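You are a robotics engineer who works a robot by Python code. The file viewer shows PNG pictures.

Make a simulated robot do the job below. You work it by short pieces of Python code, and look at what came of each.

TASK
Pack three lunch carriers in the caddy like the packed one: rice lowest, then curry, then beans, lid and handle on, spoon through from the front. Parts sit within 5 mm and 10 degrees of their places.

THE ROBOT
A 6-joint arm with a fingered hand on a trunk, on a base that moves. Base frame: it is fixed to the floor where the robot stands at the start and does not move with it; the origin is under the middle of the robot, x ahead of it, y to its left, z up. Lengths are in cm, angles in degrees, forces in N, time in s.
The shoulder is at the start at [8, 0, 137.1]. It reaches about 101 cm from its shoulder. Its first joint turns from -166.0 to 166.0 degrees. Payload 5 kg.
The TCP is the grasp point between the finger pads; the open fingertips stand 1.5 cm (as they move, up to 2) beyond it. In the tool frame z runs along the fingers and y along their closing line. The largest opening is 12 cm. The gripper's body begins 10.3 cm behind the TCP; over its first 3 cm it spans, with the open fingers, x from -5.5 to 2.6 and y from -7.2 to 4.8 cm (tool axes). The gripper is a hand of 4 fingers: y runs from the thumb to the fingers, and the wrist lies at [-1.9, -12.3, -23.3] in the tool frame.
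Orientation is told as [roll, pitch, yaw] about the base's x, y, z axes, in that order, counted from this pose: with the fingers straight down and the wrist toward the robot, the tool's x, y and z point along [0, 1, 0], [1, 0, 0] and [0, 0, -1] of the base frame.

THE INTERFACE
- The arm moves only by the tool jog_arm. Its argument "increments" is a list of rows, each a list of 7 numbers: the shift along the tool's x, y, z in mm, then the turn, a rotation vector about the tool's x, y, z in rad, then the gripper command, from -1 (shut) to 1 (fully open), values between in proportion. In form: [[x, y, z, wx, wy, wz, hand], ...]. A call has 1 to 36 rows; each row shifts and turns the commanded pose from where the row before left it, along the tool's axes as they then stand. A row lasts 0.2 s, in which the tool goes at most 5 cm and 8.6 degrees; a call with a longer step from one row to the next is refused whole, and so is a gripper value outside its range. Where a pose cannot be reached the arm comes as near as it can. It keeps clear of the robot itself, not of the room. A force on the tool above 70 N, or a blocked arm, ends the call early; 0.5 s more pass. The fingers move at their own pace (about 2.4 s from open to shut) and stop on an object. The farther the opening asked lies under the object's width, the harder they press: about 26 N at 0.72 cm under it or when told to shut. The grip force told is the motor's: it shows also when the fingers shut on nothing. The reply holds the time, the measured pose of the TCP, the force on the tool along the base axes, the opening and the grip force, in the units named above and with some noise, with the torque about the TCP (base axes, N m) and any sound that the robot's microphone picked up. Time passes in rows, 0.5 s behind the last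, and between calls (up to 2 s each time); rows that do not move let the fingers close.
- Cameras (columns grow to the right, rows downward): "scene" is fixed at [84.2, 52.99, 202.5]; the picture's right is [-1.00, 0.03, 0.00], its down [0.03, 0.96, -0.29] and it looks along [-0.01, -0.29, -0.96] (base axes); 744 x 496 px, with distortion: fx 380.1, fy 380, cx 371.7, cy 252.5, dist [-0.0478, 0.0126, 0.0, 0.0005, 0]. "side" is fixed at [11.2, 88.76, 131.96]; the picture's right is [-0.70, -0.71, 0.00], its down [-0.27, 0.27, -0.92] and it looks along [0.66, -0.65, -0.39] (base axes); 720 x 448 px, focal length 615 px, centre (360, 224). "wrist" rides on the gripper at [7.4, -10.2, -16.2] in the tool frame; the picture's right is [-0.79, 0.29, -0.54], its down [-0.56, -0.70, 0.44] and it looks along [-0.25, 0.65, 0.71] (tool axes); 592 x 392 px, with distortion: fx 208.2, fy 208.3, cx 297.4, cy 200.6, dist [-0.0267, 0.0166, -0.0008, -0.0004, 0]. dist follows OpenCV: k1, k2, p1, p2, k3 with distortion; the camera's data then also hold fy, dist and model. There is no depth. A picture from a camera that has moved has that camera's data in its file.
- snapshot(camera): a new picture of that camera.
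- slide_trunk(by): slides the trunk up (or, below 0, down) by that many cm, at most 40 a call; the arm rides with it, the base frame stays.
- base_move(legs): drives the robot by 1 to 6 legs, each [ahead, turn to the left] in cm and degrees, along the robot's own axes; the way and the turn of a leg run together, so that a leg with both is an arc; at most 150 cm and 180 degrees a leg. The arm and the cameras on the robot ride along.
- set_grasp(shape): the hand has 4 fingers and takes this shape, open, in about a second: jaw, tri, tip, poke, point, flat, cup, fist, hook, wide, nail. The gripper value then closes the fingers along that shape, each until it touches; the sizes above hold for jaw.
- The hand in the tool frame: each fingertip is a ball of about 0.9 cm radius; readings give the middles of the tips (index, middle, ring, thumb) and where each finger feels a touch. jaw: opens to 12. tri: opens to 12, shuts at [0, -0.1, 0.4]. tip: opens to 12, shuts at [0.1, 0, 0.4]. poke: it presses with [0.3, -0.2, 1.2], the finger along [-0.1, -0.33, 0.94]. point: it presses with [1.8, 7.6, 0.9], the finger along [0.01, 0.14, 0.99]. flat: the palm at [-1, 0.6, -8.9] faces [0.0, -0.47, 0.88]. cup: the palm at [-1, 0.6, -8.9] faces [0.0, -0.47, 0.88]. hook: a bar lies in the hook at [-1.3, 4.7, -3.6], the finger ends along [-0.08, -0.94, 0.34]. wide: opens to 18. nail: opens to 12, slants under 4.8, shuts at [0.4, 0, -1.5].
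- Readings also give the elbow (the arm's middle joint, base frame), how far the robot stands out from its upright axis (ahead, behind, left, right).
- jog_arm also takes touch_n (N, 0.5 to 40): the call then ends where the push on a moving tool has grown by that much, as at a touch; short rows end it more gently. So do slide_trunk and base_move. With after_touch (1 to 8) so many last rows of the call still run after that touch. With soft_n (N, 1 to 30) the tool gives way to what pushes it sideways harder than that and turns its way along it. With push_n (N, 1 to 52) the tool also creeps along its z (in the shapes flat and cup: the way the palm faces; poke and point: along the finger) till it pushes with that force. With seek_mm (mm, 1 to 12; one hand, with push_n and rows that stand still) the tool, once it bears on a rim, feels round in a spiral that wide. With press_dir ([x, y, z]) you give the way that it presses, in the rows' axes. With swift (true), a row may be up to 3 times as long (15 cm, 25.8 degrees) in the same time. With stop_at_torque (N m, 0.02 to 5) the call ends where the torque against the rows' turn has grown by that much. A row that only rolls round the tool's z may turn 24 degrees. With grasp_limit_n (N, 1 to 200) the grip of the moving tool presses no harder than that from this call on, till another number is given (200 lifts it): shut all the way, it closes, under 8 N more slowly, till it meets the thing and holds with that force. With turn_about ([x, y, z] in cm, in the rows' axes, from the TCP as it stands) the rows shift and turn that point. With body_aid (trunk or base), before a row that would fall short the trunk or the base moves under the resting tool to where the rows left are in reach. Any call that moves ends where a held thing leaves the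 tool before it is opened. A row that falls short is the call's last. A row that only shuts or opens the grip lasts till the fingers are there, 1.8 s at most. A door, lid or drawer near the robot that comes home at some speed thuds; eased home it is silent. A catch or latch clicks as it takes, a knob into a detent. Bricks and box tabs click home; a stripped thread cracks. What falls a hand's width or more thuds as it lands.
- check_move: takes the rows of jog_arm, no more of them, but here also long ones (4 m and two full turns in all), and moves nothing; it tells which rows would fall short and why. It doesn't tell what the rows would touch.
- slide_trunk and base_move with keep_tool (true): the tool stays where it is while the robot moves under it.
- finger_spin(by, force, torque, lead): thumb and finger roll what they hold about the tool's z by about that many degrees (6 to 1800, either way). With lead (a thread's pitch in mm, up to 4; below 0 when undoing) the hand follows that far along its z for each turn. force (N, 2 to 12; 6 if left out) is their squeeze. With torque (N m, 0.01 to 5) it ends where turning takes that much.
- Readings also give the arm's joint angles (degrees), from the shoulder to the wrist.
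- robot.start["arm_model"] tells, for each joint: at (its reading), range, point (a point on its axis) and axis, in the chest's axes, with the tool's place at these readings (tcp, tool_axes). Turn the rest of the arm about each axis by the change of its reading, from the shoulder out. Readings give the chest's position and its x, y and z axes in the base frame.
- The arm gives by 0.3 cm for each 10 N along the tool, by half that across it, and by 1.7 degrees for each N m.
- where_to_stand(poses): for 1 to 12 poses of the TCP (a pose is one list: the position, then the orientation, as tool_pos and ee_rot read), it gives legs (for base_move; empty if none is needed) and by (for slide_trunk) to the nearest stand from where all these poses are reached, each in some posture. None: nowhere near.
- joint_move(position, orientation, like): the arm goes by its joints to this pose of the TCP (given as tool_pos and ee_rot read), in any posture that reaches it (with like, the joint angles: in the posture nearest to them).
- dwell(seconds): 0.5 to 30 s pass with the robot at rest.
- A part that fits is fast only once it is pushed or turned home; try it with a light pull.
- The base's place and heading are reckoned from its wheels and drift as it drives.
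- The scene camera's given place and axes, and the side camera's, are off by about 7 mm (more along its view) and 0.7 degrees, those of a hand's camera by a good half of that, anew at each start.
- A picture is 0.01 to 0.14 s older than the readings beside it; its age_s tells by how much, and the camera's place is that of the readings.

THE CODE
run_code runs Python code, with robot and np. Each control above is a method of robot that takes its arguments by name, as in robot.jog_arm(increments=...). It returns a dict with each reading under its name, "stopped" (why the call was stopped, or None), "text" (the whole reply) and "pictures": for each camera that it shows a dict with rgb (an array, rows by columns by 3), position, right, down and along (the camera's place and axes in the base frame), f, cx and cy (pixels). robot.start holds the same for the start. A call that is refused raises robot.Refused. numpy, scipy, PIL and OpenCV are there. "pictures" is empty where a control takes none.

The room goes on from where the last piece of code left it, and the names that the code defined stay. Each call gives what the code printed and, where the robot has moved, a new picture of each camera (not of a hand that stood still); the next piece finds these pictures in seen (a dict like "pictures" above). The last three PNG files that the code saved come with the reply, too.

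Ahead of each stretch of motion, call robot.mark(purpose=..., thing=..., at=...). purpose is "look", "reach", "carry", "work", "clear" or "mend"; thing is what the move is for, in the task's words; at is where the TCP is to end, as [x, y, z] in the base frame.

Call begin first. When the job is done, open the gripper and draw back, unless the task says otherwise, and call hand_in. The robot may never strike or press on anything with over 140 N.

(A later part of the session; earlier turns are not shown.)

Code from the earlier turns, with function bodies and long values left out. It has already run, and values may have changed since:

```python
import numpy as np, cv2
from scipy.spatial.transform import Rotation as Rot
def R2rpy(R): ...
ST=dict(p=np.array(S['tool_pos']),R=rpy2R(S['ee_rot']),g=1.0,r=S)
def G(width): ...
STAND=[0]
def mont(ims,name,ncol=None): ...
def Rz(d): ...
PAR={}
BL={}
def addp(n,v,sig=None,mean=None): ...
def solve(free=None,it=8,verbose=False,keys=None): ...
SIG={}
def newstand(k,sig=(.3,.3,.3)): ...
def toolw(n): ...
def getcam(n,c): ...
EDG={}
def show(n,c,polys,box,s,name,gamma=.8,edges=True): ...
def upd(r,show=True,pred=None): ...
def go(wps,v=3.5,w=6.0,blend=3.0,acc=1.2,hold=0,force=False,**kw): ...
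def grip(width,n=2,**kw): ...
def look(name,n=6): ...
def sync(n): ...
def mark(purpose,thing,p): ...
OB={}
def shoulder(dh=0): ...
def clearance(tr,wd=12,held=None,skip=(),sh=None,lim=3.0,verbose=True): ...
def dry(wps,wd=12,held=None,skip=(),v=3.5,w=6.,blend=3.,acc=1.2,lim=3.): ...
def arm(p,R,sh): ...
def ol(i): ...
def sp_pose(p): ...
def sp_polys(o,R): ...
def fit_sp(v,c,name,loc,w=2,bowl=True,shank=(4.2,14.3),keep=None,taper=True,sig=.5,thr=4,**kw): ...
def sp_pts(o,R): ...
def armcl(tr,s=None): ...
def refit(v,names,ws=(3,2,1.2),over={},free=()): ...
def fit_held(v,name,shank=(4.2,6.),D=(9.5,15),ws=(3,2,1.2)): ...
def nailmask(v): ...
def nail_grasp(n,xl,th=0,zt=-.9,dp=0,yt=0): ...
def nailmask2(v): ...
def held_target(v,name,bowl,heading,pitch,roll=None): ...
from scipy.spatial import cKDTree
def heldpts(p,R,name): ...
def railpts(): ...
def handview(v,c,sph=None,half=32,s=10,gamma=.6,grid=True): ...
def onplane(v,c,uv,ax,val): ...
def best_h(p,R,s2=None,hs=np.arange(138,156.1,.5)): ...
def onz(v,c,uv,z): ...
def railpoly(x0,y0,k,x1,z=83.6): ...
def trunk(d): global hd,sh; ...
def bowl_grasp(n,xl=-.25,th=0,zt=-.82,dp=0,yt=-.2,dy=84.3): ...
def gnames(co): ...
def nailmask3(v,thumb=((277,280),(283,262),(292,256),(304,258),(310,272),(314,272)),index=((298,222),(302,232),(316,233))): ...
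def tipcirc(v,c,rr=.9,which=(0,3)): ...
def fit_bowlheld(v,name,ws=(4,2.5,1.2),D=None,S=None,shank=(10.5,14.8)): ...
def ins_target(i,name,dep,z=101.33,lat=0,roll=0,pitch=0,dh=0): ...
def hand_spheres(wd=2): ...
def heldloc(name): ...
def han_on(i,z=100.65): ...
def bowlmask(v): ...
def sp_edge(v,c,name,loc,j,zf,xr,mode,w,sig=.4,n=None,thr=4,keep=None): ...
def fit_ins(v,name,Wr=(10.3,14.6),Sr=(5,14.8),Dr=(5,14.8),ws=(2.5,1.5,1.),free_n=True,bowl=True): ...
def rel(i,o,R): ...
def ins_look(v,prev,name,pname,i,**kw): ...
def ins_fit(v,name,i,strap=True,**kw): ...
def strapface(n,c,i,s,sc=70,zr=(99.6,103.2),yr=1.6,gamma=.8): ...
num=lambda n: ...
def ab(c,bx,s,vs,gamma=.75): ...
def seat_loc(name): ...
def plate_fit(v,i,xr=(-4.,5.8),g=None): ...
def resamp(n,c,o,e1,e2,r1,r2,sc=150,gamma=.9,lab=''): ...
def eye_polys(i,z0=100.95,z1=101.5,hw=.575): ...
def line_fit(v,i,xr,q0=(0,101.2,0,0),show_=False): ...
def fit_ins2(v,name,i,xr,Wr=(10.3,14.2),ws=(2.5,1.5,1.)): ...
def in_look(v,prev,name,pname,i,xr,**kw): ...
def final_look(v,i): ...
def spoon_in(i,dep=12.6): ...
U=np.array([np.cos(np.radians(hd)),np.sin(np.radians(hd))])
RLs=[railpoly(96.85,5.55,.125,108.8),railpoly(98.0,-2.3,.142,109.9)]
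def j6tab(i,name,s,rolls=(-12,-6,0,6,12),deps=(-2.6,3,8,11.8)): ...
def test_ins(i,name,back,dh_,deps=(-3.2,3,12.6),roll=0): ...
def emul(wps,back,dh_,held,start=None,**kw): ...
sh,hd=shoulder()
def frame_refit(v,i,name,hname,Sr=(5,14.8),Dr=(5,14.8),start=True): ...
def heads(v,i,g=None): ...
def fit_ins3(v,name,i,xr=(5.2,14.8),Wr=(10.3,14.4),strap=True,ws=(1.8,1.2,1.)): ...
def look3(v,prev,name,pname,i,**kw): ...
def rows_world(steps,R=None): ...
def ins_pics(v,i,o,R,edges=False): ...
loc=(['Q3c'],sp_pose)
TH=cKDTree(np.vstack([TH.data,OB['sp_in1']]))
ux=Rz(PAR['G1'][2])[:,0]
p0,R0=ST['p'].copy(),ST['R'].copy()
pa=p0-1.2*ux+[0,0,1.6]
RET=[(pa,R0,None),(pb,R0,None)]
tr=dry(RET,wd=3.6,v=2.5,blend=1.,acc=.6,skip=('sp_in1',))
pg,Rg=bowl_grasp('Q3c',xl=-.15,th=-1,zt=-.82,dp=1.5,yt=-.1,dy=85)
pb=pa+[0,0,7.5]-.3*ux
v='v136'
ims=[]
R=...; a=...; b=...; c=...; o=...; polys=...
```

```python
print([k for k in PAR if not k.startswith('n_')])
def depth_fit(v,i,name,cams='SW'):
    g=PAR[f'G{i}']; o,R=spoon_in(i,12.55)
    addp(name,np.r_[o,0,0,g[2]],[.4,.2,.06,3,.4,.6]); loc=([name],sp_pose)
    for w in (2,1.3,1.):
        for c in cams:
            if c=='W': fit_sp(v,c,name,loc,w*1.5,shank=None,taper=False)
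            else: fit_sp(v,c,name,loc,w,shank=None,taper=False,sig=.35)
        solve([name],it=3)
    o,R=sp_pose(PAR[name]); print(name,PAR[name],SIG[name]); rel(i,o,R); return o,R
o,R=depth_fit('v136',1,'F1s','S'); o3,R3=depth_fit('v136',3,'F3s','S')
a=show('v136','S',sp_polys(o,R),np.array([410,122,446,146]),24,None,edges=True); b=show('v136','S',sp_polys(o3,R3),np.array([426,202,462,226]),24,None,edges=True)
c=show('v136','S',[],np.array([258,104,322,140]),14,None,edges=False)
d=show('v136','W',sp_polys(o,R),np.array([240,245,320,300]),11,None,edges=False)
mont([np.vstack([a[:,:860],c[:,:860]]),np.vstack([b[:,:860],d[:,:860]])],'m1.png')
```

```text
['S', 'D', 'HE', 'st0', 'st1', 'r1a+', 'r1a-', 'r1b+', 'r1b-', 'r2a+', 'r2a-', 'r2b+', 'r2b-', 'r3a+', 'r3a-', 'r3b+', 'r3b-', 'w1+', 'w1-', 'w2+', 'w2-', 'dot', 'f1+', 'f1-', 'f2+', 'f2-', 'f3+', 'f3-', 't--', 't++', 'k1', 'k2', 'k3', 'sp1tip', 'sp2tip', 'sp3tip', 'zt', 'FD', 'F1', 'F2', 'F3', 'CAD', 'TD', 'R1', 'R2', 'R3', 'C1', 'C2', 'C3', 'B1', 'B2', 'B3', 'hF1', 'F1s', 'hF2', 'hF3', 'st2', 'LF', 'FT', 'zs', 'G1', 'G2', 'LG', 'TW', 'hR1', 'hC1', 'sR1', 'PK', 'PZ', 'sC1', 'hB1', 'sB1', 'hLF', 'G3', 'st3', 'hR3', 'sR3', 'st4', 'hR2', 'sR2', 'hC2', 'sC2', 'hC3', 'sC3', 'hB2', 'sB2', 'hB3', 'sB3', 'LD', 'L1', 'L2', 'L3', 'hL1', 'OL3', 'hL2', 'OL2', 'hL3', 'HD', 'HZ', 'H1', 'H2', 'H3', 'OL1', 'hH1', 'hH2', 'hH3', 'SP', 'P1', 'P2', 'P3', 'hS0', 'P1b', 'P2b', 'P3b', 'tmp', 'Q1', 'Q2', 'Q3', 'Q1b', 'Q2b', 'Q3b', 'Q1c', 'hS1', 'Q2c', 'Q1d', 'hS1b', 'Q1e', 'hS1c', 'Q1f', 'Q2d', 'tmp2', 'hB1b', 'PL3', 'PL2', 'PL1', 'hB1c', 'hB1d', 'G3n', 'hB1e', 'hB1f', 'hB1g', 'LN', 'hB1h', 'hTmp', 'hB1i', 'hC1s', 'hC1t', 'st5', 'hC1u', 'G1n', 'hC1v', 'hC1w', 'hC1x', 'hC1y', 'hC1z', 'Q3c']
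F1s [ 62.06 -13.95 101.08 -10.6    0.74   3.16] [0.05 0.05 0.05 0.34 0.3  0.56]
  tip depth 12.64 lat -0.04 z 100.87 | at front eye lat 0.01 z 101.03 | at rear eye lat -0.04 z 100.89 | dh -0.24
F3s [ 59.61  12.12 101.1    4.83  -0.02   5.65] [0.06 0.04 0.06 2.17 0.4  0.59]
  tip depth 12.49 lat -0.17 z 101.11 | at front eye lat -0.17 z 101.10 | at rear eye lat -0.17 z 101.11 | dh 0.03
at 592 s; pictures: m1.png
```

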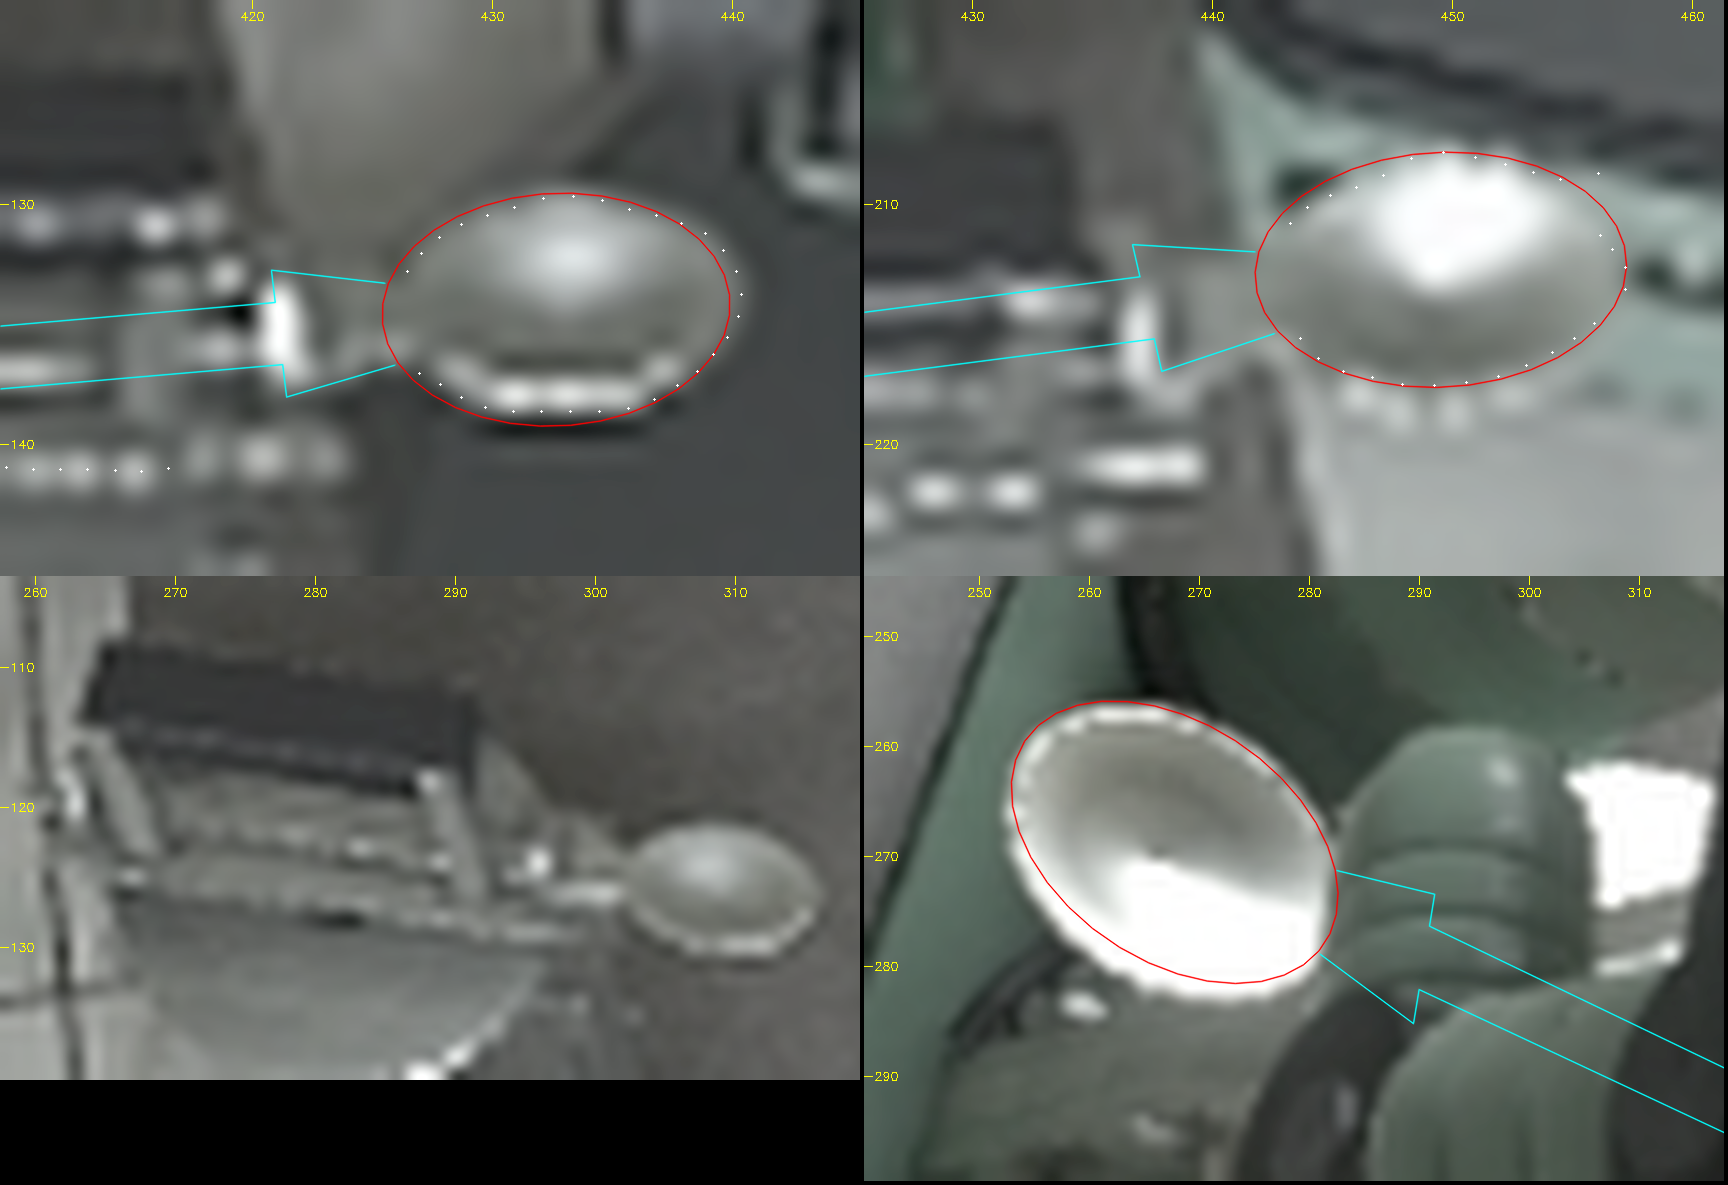

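```python
for k in [k for k in BL if 'F1s' in BL[k][0]]: BL.pop(k); EDG.pop(k,None)
o,R=depth_fit('v136',1,'Z1a','S'); o,R=depth_fit('v136',1,'Z1b','W')
print(PAR['PK'],PAR['PZ'])
# packed model: bowl centre against the strap highlights
v='v136'; img=getcam(v,'S').img if hasattr(getcam(v,'S'),'img') else None
g=PAR['PK']; 
PAR['G9']=np.array([g[0],g[1],g[2]]) if len(g)==3 else None
print(PAR['G9'])
```

```text
Z1a [ 61.91 -13.98 101.1   -1.23   0.06   3.49] [0.05 0.05 0.06 1.96 0.4  0.59]
  tip depth 12.49 lat 0.03 z 101.09 | at front eye lat 0.01 z 101.10 | at rear eye lat 0.02 z 101.09 | dh 0.09
Z1b [ 62.1  -14.02 101.1    0.87   0.02   3.36] [0.03 0.03 0.06 1.85 0.39 0.58]
  tip depth 12.67 lat -0.06 z 101.09 | at front eye lat -0.05 z 101.10 | at rear eye lat -0.06 z 101.10 | dh -0.04
[108.92 -21.38 -12.  ] [82.23 88.61 93.19 97.18]
[108.92 -21.38 -12.  ]
at 592 s; pictures: none, as the robot has not moved
```

```python
o,R=depth_fit('v136',9,'Z9a','S')
pg,Rg=bowl_grasp('Q3c',xl=-.15,th=-1,zt=-.82,dp=1.5,yt=-.1,dy=85)
mark('reach','spoon 3',pg)
r=robot.base_move(legs=[[41,0]]); STAND[0]=6; ST['r']=r; newstand(6); upd(r); sh,hd=shoulder(); print(sh,hd); print(r['text'])
look('v137')
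```

```text
Z9a [ 99.97 -19.95 101.13   1.87   0.01 -11.99] [0.1  0.08 0.06 2.86 0.4  0.6 ]
  tip depth 12.73 lat -0.46 z 101.13 | at front eye lat -0.46 z 101.13 | at rear eye lat -0.46 z 101.13 | dh 0.01
t 595.0 stop None p [ 72.97  25.57 109.65] rpy [-0.4  0.8 89.1] F [0.7, 0.2, 0.7] M [-0.03, -0.01, 0.02] w 3.58 gf 0.1 q [44.5, 7.4, 0.0, 120.3, 32.1, -105.1, -45.9] h 155.27
[ 40.79  -4.74 155.26] 72.93260918420728
time: 595.0
tool_pos: [73.6, 24.55, 109.71]
ee_rot: [-0.4, 0.9, 87.5]
ft_force: [0.7, 0.2, 0.7]
moment: [-0.03, -0.01, 0.02]
gripper_width: 3.58
gripper_force: 0.1
shape: nail
fingertips: [[0.29, 2.78, -1.41], [-1.06, -0.32, -5.54], [-3.34, -0.82, -6.45], [0.27, -2.78, -1.69]]
joint angles: [44.5, 7.4, 0.0, 120.3, 32.1, -105.1, -45.9]
elbow: [48.91, -1.25, 115.41]
trunk travel left (down, up): [-83.2, 0.8]
robot x, y, heading: [38.02, -12.51, 71.3]
stands out: [53.9, 29.6, 33.8, 33.8]
chest position: [38.04, -12.42, 155.27]
chest axes: [[0.3203, 0.9473, -0.0011], [-0.9473, 0.3203, 0.0001], [0.0005, 0.001, 1.0]]
at 595 s; pictures: scene, wrist, side
```

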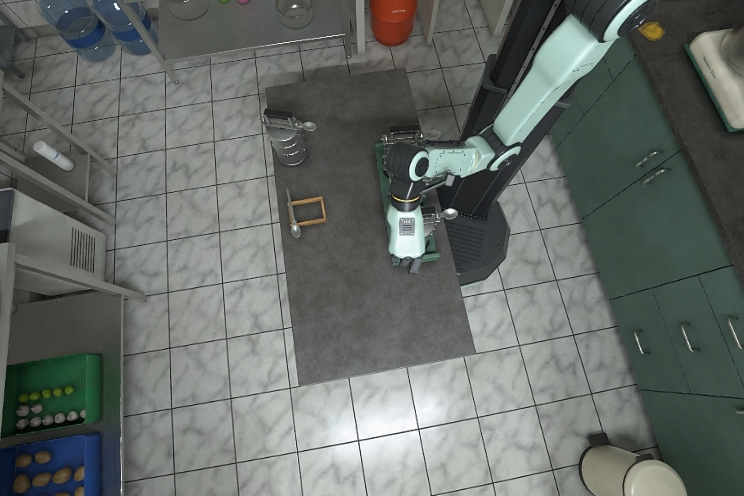

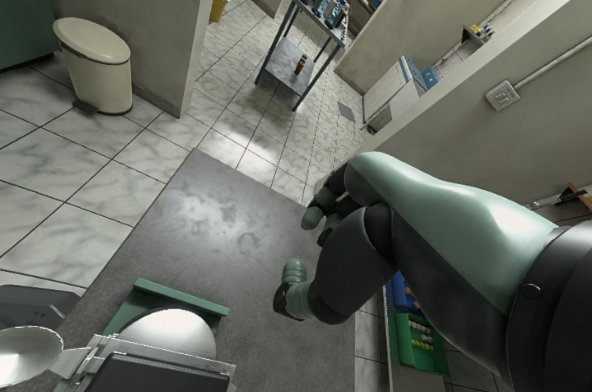

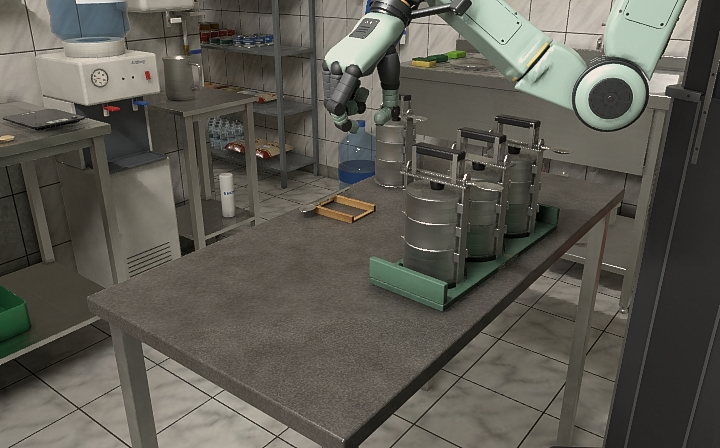

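```python
addp('n_v137',np.array([.25,.25,-.1,-.1,0,-.28]),[.5,.5,.1,.15,.15,.5]); sync('v137')
ph=pg+[0,0,2.]
Rm=Rot.from_matrix([ST['R'],Rg]).mean(weights=[.15,.85]).as_matrix()
WP=[(np.array([100,12.5,104.]),Rm,G(3.6)),(ph+[0,0,5.],Rg,G(3.6)),(ph,Rg,G(3.6))]
tr=dry(WP,wd=3.6,v=3.8,w=7.,blend=4.,acc=1.0); armcl(tr); print(len(tr))
```

```text
rows 20 j6 max 104 (row 0) reach max 72.3 al min 13 | {('tip', 'P3'): (1.9, 19), ('tip', 'rack'): (2.8, 19), ('thumb', 'rack'): (2.9, 19)}
   every row is in reach
   arm over handles 4.7 (row 19) d 44.7..72.3 j6 104
20
at 595 s; pictures: scene, wrist, side
```

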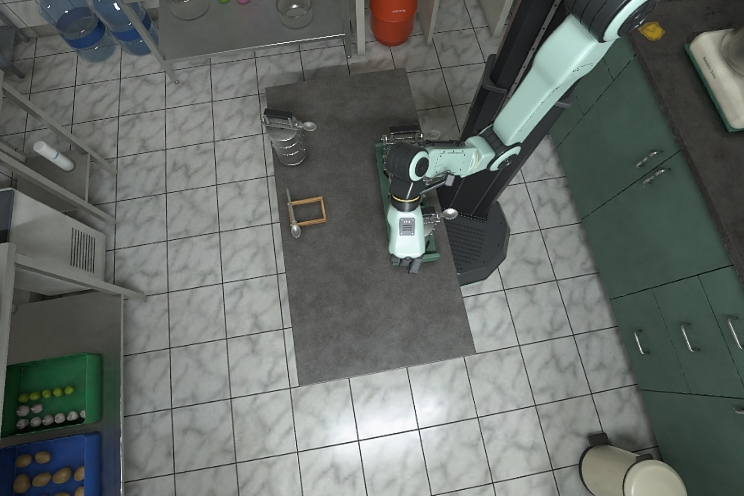

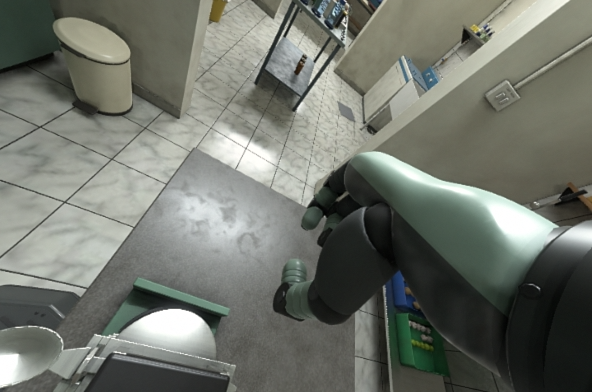

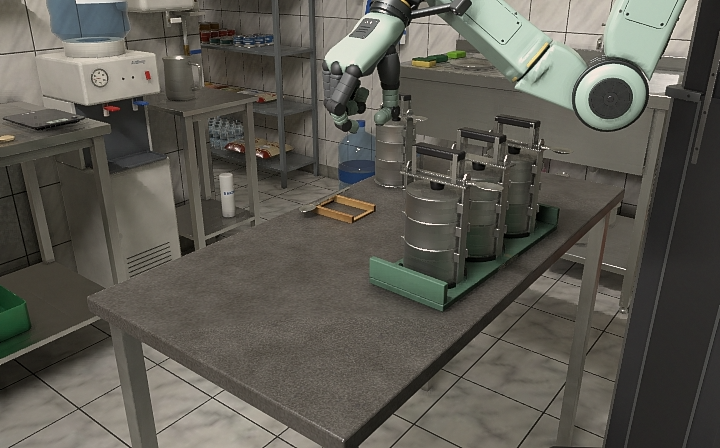

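```python
ph=pg+[0,0,1.3]
WP=[(np.array([100,12.5,104.]),Rm,G(3.6)),(ph+[0,0,5.],Rg,G(3.6)),(ph,Rg,G(3.6))]
r=go(WP,3.8,7.,4.,acc=.9)
v='v138'; look(v); addp('n_'+v,PAR['n_v137'].copy(),[.6,.6,.2,.15,.15,.5]); nailmask3(v)
o,R=sp_pose(PAR['Q3c']); polys=sp_polys(o,R)
a=show(v,'W',polys+RLs,np.array([240,190,440,350]),5,None,edges=False); b=show(v,'D',polys,np.array([280,160,382,230]),9,None,edges=False)
mont([a,b],'m1.png')
```

```text
t 599.5 stop None p [106.74   9.21  84.27] rpy [ 1.35 -0.93  7.19] F [0.1, 0.4, -0.1] M [-0.02, 0.03, 0.04] w 3.59 gf 0.0 q [62.5, 29.5, 0.0, 42.2, -1.3, -33.8, 4.3] h 155.28
at 600 s; pictures: scene, wrist, side
```

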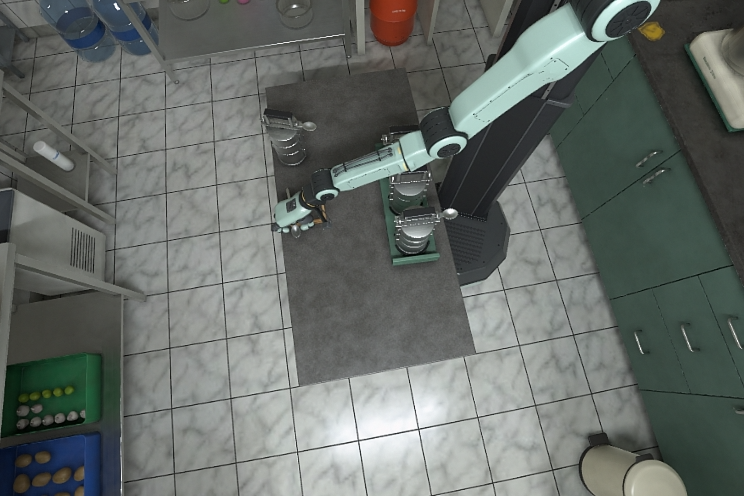

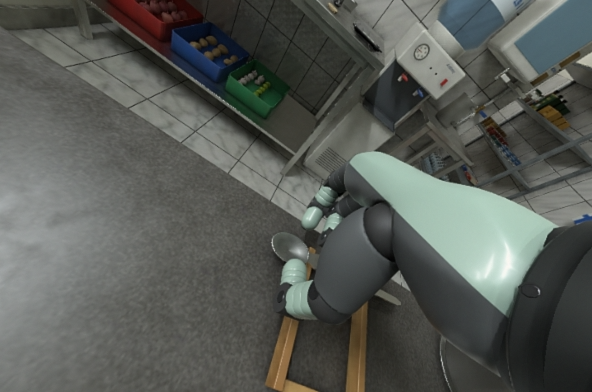

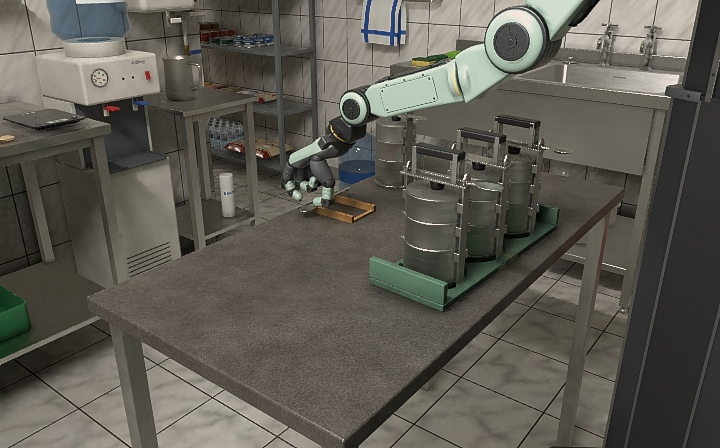

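```python
v='v138'; loc=(['Q3c'],sp_pose)
for w in (7,4,2.5,1.3):
    fit_sp(v,'W','Q3c',loc,w,shank=(10.5,14.8),taper=True,sig=.4)
    solve(['n_'+v,'Q3c'],it=3)
print(PAR['Q3c'],SIG['Q3c'],PAR['n_'+v],SIG['n_'+v])
o,R=sp_pose(PAR['Q3c']); polys=sp_polys(o,R)
a=show(v,'W',polys+RLs,np.array([255,195,420,345]),6,None,edges=True); b=show(v,'D',polys,np.array([280,160,382,230]),9,None,edges=False)
mont([a,b],'m2.png')
```

```text
[106.7    9.46  83.72  -0.12  -0.24 -78.01] [0.05 0.06 0.05 1.03 0.29 0.26] [ 0.03 -0.06 -0.07 -0.09 -0.   -0.39] [0.08 0.06 0.11 0.14 0.15 0.25]
at 600 s; pictures: m2.png
```

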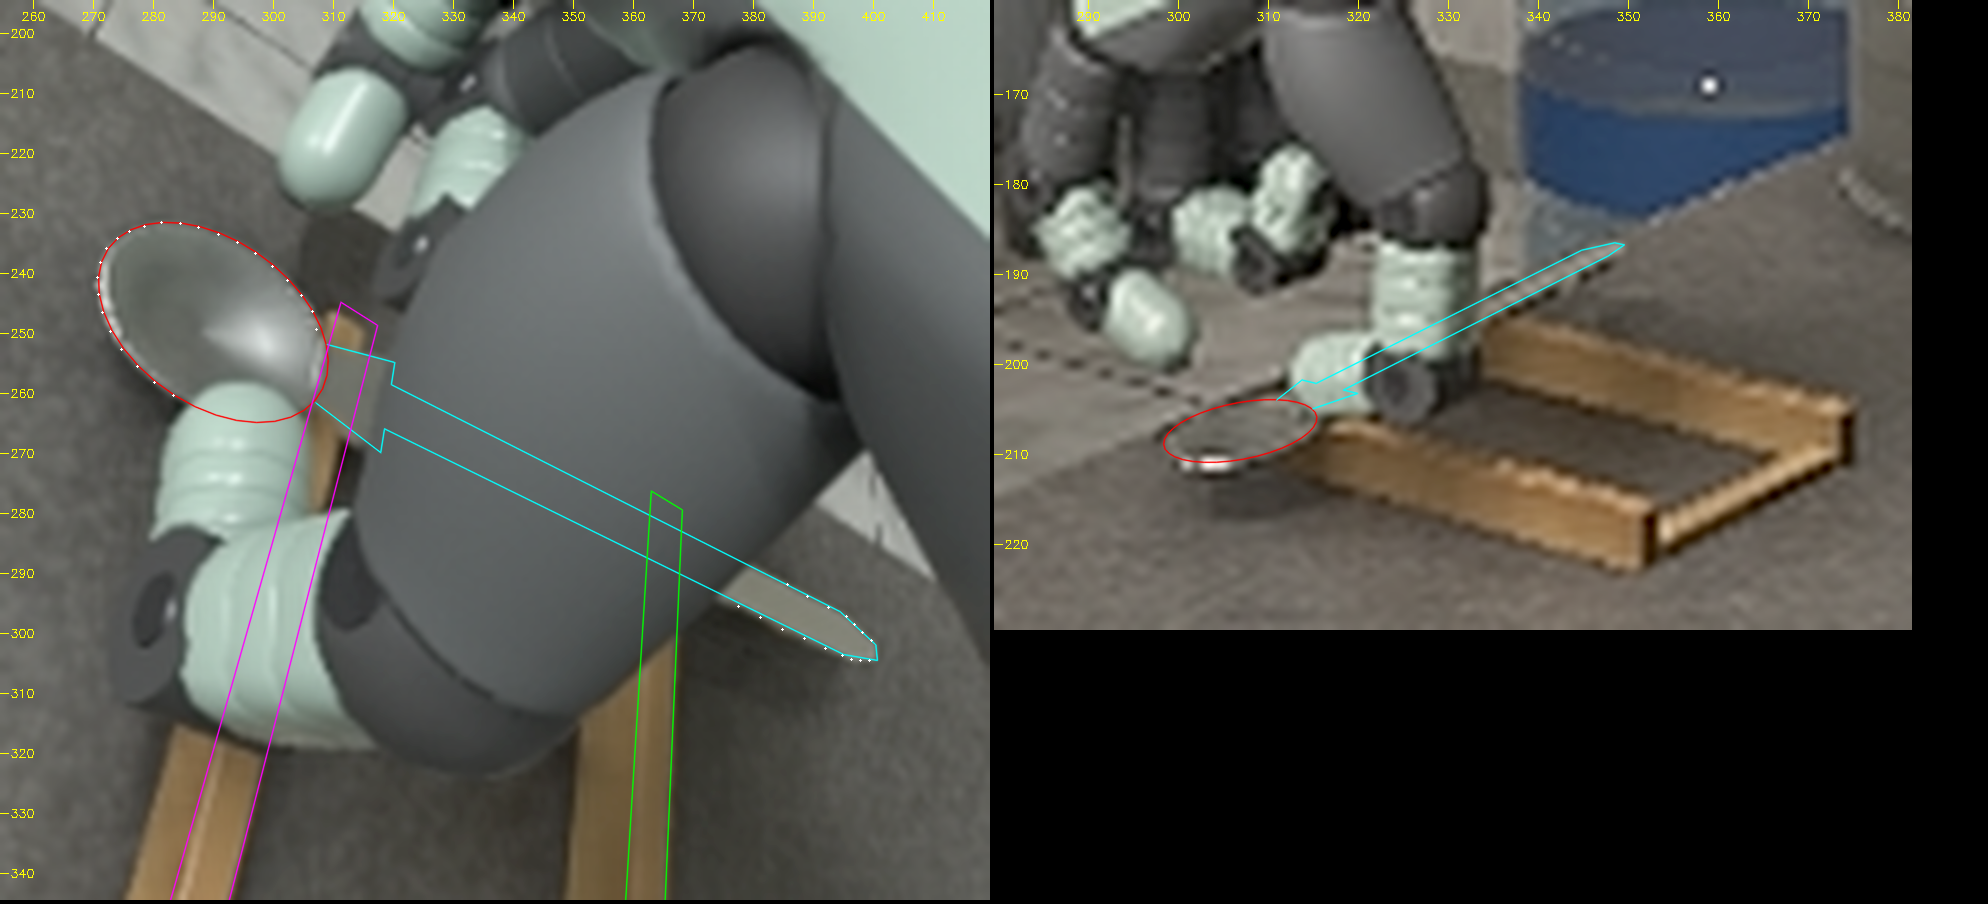

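```python
sync('v138'); PAR['tmp']=PAR['Q3c'].copy(); PAR['tmp'][3:5]=0
pg,Rg=bowl_grasp('tmp',xl=-.2,th=-1,zt=-.82,dp=.5,yt=-.1,dy=85)
print(ST['p'],pg,R2rpy(ST['R']),R2rpy(Rg))
mark('reach','spoon 3',pg)
r=go([(pg+[0,0,.7],Rg,None),(pg,Rg,None)],.4,3.,.3,acc=.4,touch_n=2.5)
v='v139'; look(v); addp('n_'+v,PAR['n_v138'].copy(),[.1,.1,.1,.1,.1,.15]); nailmask3(v)
for w in (2.5,1.3):
    fit_sp(v,'W','Q3c',loc,w,shank=(10.5,14.8),taper=True,sig=.4)
    solve(['n_'+v],it=3)
p,R=toolw(v); o,Rs=sp_pose(PAR['Q3c']); print('n',PAR['n_'+v],'bowl in tool',R.T@(o-p))
polys=sp_polys(o,Rs)
a=show(v,'W',polys+RLs,np.array([255,195,420,345]),6,None,edges=True); b=show(v,'D',polys,np.array([280,160,382,230]),9,None,edges=False)
mont([a,b],'m1.png')
```

```text
[106.69   9.08  84.26] [106.81   9.33  82.9 ] [ 1.32 -0.85  7.03] [ 0.5  -1.    6.99]
t 600.9 stop None p [106.78   9.36  82.94] rpy [ 0.66 -1.1   7.25] F [0.2, 0.1, -0.7] M [0.02, 0.02, -0.01] w 3.59 gf 0.1 q [62.0, 31.5, 0.0, 36.0, -3.0, -29.3, 5.9] h 155.27
n [ 0.05 -0.09 -0.06 -0.07  0.01 -0.45] bowl in tool [ 0.18 -0.07 -0.81]
at 601 s; pictures: scene, wrist, side, m1.png
```

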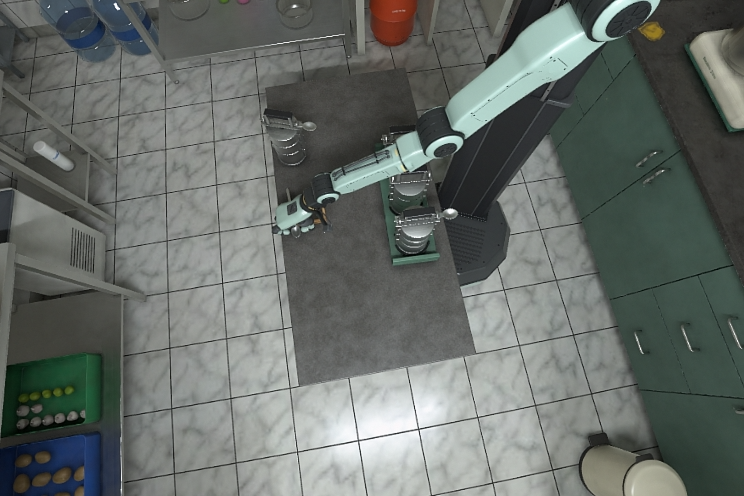

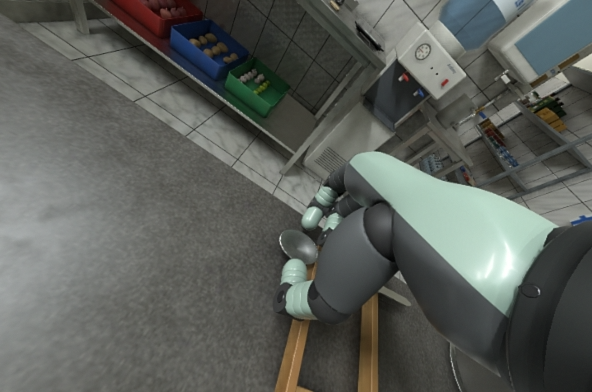

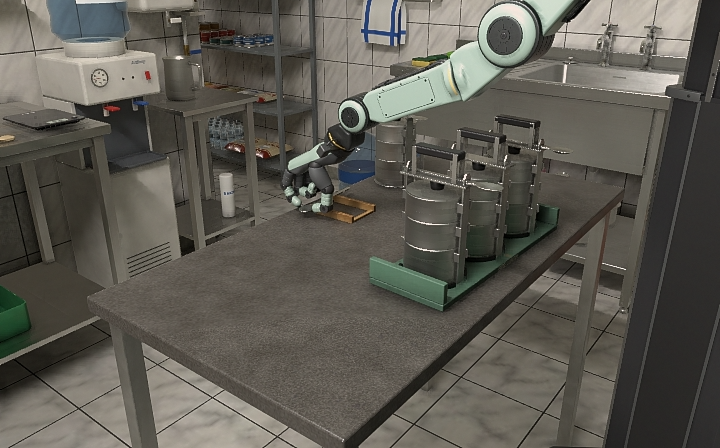

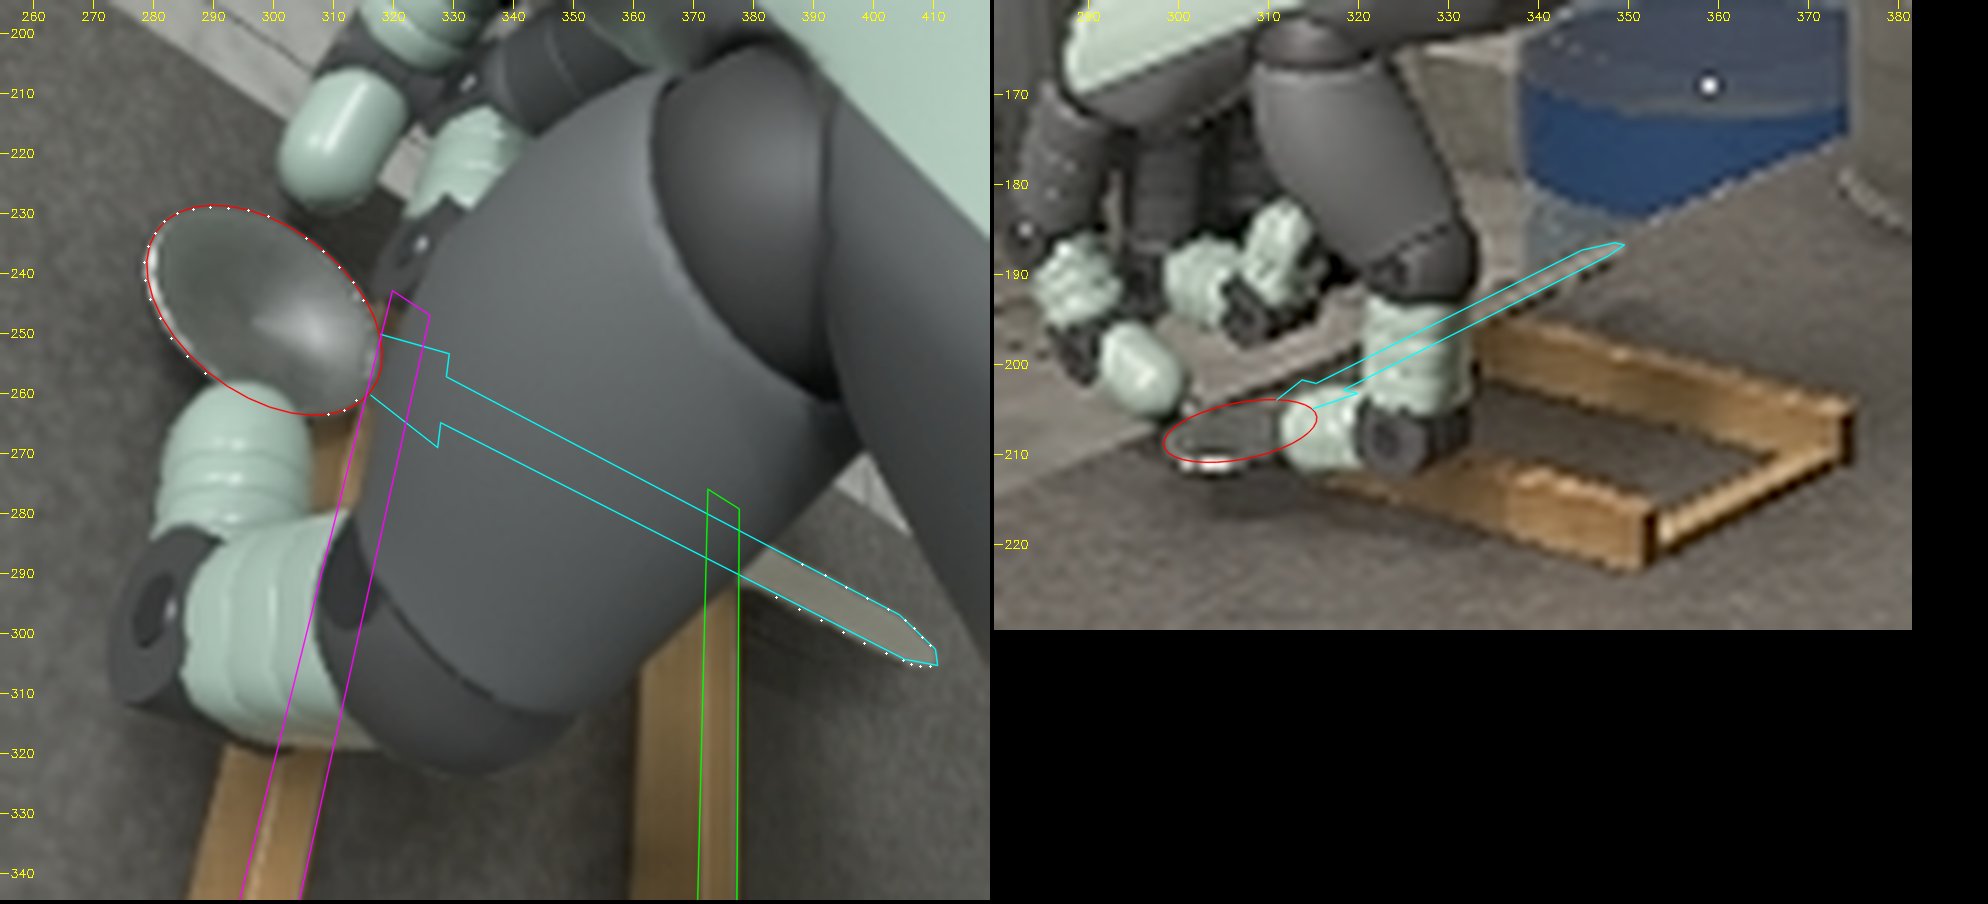

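```python
sync('v139')
r=grip(0,2,grasp_limit_n=8)
v='v140'; look(v); addp('n_'+v,PAR['n_v139'].copy(),[.1,.1,.1,.1,.1,.15])
addp('hE1',np.array([.25,-.14,-.62,0,-5,-5.]),[.3,.2,.12,3,3,3])
o,R=fit_bowlheld(v,'hE1'); polys=sp_polys(o,R)
a=show(v,'W',polys,np.array([265,205,430,345]),6,None,edges=True); b=show(v,'D',polys,np.array([280,160,382,230]),9,None,edges=False)
mont([a,b],'m1.png')
```

```text
t 602.6 stop None p [106.8    9.34  82.96] rpy [ 0.79 -1.25  7.25] F [0.2, -0.4, 0.2] M [0.0, 0.03, 0.01] w 1.84 gf 8.4 q [62.0, 31.5, 0.0, 36.1, -3.0, -29.3, 5.9] h 155.28
    mean force: [-0.07, -0.13, 0.21] | touch: [[0.08, 1.25, -0.6], -, -, [0.42, -1.73, -0.7]]
   tips [[0.35, 1.75, -1.4], [-1.14, -0.41, -6.44], [-3.32, -0.73, -7.32], [0.31, -2.22, -1.62]]
hE1 [ 0.15 -0.22 -0.56  1.18 -5.16 -7.09] [0.04 0.06 0.09 1.34 0.52 0.28] 
  bowl [106.61   9.41  83.51] tip [110.54  -6.33  84.78] heading -75.95 pitch(down) -4.48 roll -0.1
at 603 s; pictures: scene, wrist, side, m1.png
```

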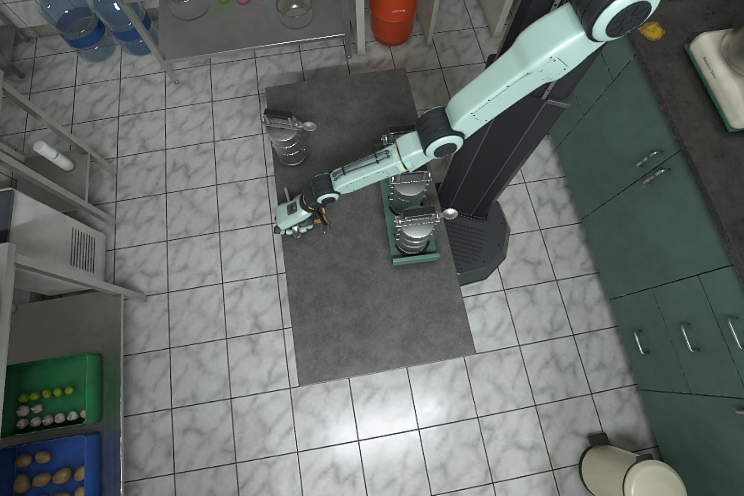

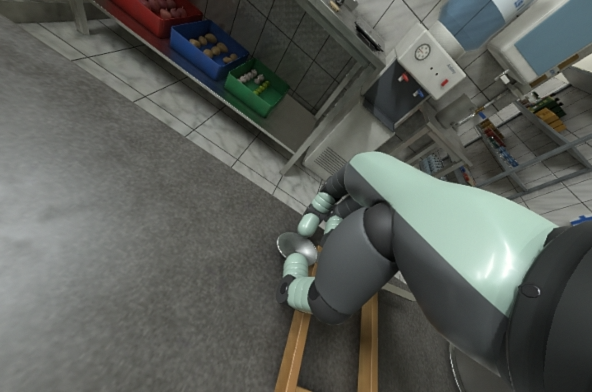

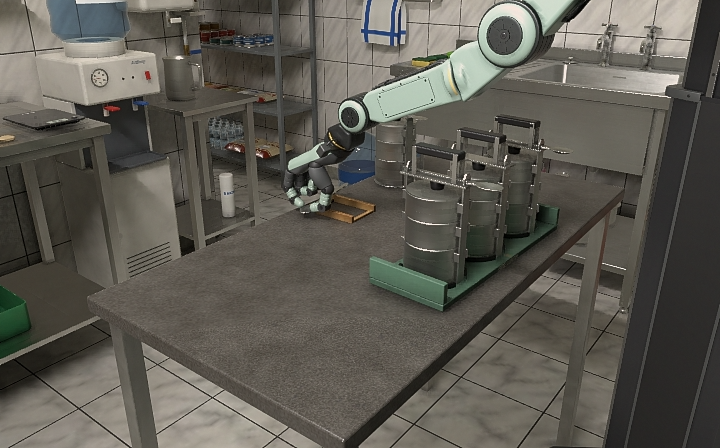

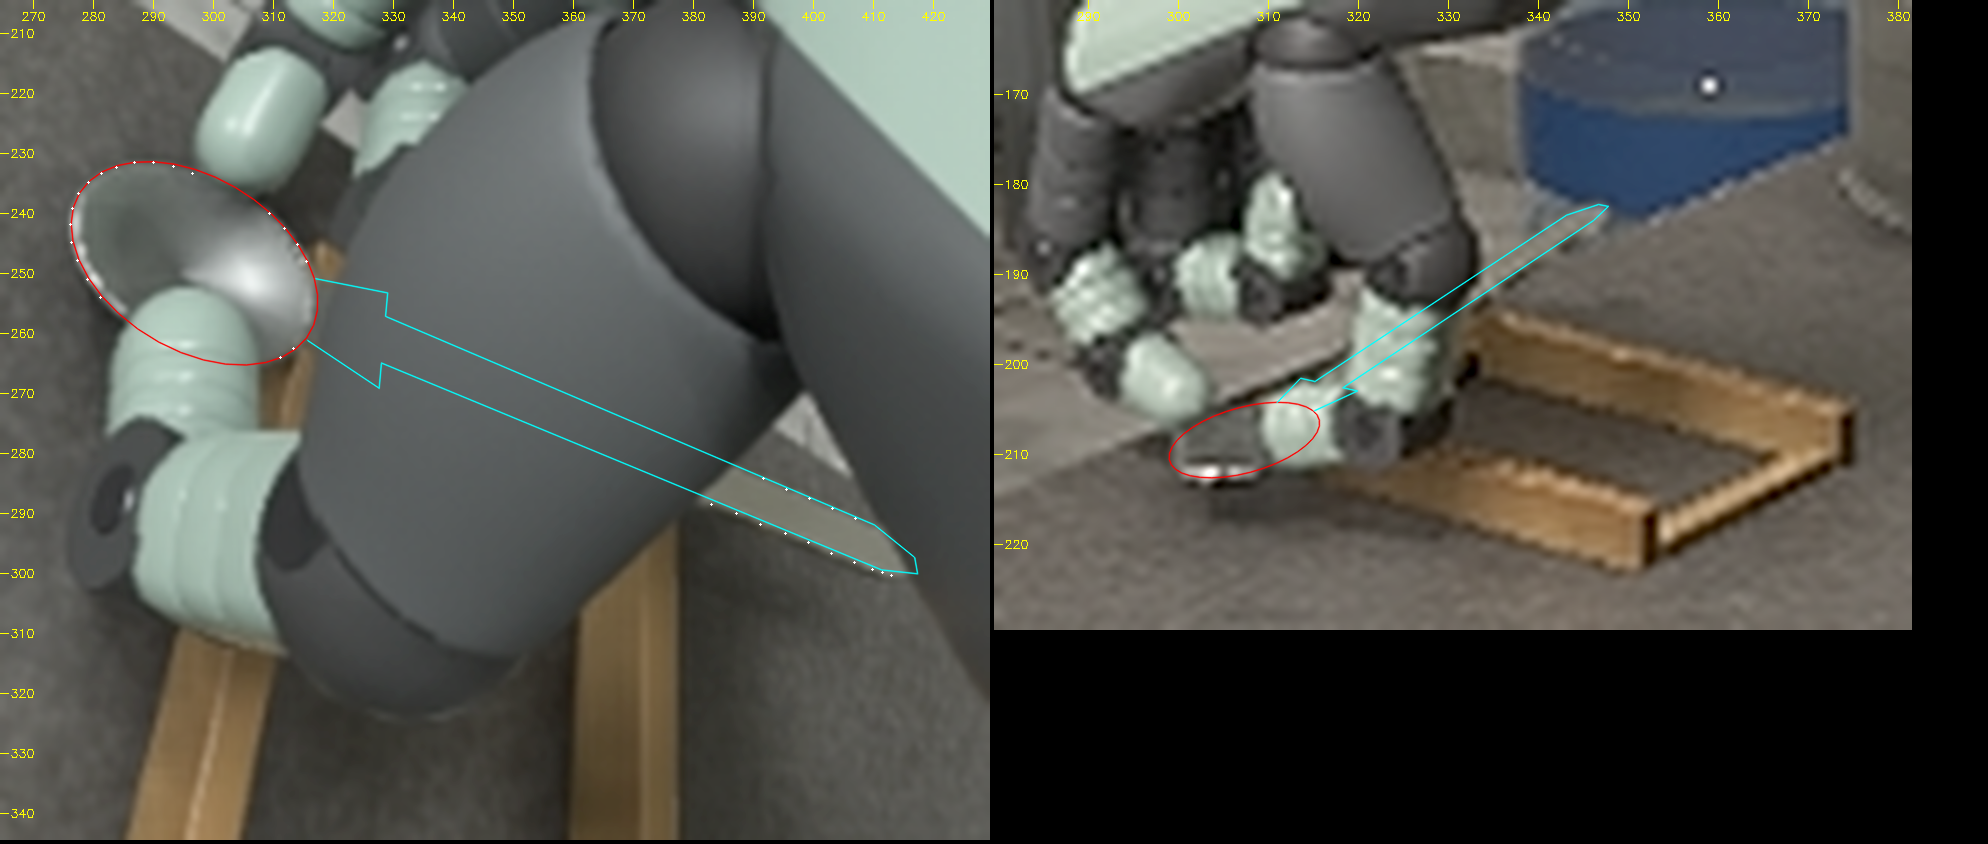

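```python
sync('v140'); U=np.array([np.cos(np.radians(hd)),np.sin(np.radians(hd))]); print(U)
for back in (20,24,28,32,36,41):
    test_ins(2,'hE1',back,0,deps=(-2.5,3,12.6))
    for dep,z in ((-2.5,109.),(-.7,101.2),(12.6,101.2)):
        p,R=ins_target(2,'hE1',dep,z=z); e,w,ax,j6,d,al,ea=arm(p,R,sh-np.r_[back*U,0]); print('     ',dep,z,'j6 %.0f d %.0f al %.0f'%(j6,d,al),end='')
    print()
```

```text
[0.29 0.96]
2 20 ["would fall short: row 1 (row 1: the arm would meet the robot's body; short ", "would fall short: row 1 (row 1: the arm would meet the robot's body; short ", 'every row is in reach']
      -2.5 109.0 j6 98 d 29 al -20      -0.7 101.2 j6 87 d 37 al -21      12.6 101.2 j6 97 d 44 al -3
2 24 ["would fall short: row 1 (row 1: the arm would meet the robot's body; short ", 'every row is in reach', 'every row is in reach']
      -2.5 109.0 j6 97 d 31 al -14      -0.7 101.2 j6 85 d 39 al -16      12.6 101.2 j6 94 d 46 al 1
2 28 ["would fall short: row 1 (row 1: the arm would meet the robot's body; short ", 'every row is in reach', 'every row is in reach']
      -2.5 109.0 j6 96 d 34 al -9      -0.7 101.2 j6 84 d 41 al -11      12.6 101.2 j6 92 d 48 al 5
2 32 ['every row is in reach', 'every row is in reach', 'every row is in reach']
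      -2.5 109.0 j6 95 d 37 al -3      -0.7 101.2 j6 83 d 43 al -6      12.6 101.2 j6 89 d 51 al 9
2 36 ['every row is in reach', 'every row is in reach', 'every row is in reach']
      -2.5 109.0 j6 95 d 39 al 2      -0.7 101.2 j6 83 d 45 al -1      12.6 101.2 j6 87 d 53 al 13
2 41 ['every row is in reach', 'every row is in reach', 'every row is in reach']
      -2.5 109.0 j6 93 d 43 al 8      -0.7 101.2 j6 81 d 49 al 6      12.6 101.2 j6 83 d 57 al 19
at 603 s; pictures: scene, wrist, side
```

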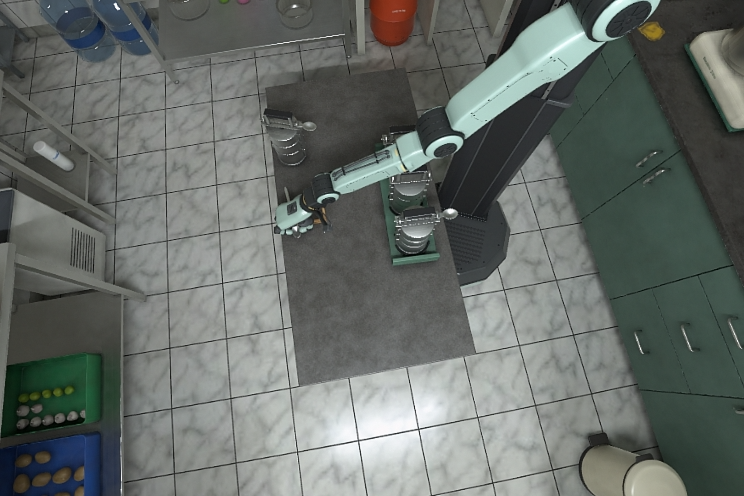

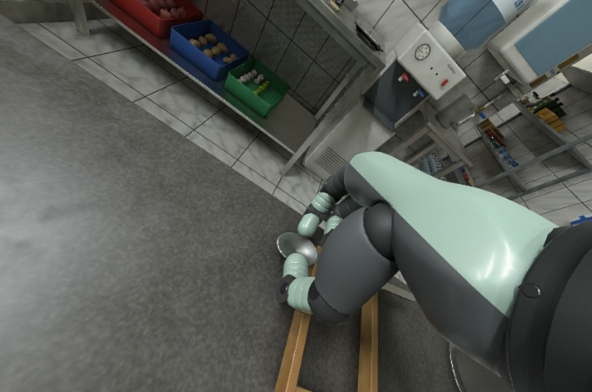

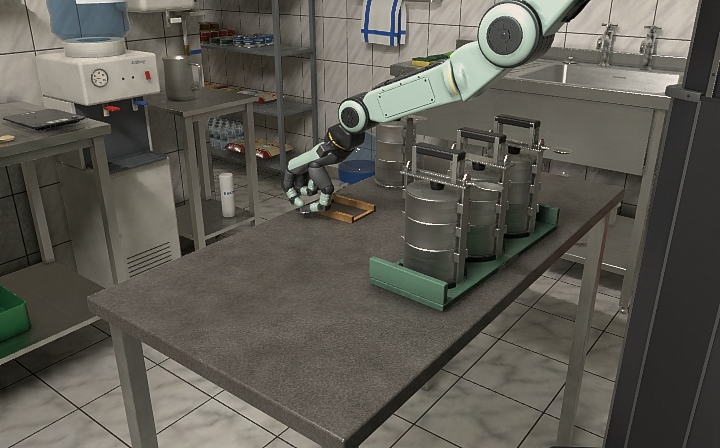

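```python
pe,Re=ins_target(2,'hE1',12.6,z=101.2)
mark('carry','spoon 3',pe)
r=go([(ST['p']+[0,0,2.],ST['R'],None)],.6,3.,.3,acc=.3)
v='v141'; look(v); addp('n_'+v,PAR['n_v139'].copy(),[.1,.1,.1,.1,.1,.15])
addp('hE2',PAR['hE1'].copy(),[.15,.1,.1,2,3,3])
o,R=fit_bowlheld(v,'hE2',D=(8,14.5)); polys=sp_polys(o,R)
a=show(v,'W',polys,np.array([265,205,430,345]),6,None,edges=True); b=show(v,'D',polys,np.array([280,155,382,230]),9,None,edges=False)
mont([a,b],'m1.png'); print(r['fingertips'])
```

```text
t 604.1 stop None p [106.85   9.33  85.02] rpy [ 0.78 -1.32  7.23] F [-0.5, -0.1, -0.2] M [0.02, 0.02, 0.03] w 1.86 gf 8.8 q [62.0, 28.9, 0.0, 44.4, -2.6, -35.0, 5.3] h 155.28
    touch: [[0.07, 1.16, -0.48], -, -, [0.29, -1.69, -0.67]]
hE2 [ 0.16 -0.21 -0.55  0.92 -4.43 -7.13] [0.03 0.05 0.07 1.16 0.47 0.29] 
  bowl [106.65   9.4   85.58] tip [110.61  -6.35  86.66] heading -75.89 pitch(down) -3.80 roll 0.2
[[0.35, 1.75, -1.4], [-1.07, -0.28, -6.85], [-3.27, -0.65, -7.75], [0.31, -2.22, -1.62]]
at 604 s; pictures: scene, wrist, side, m1.png
```

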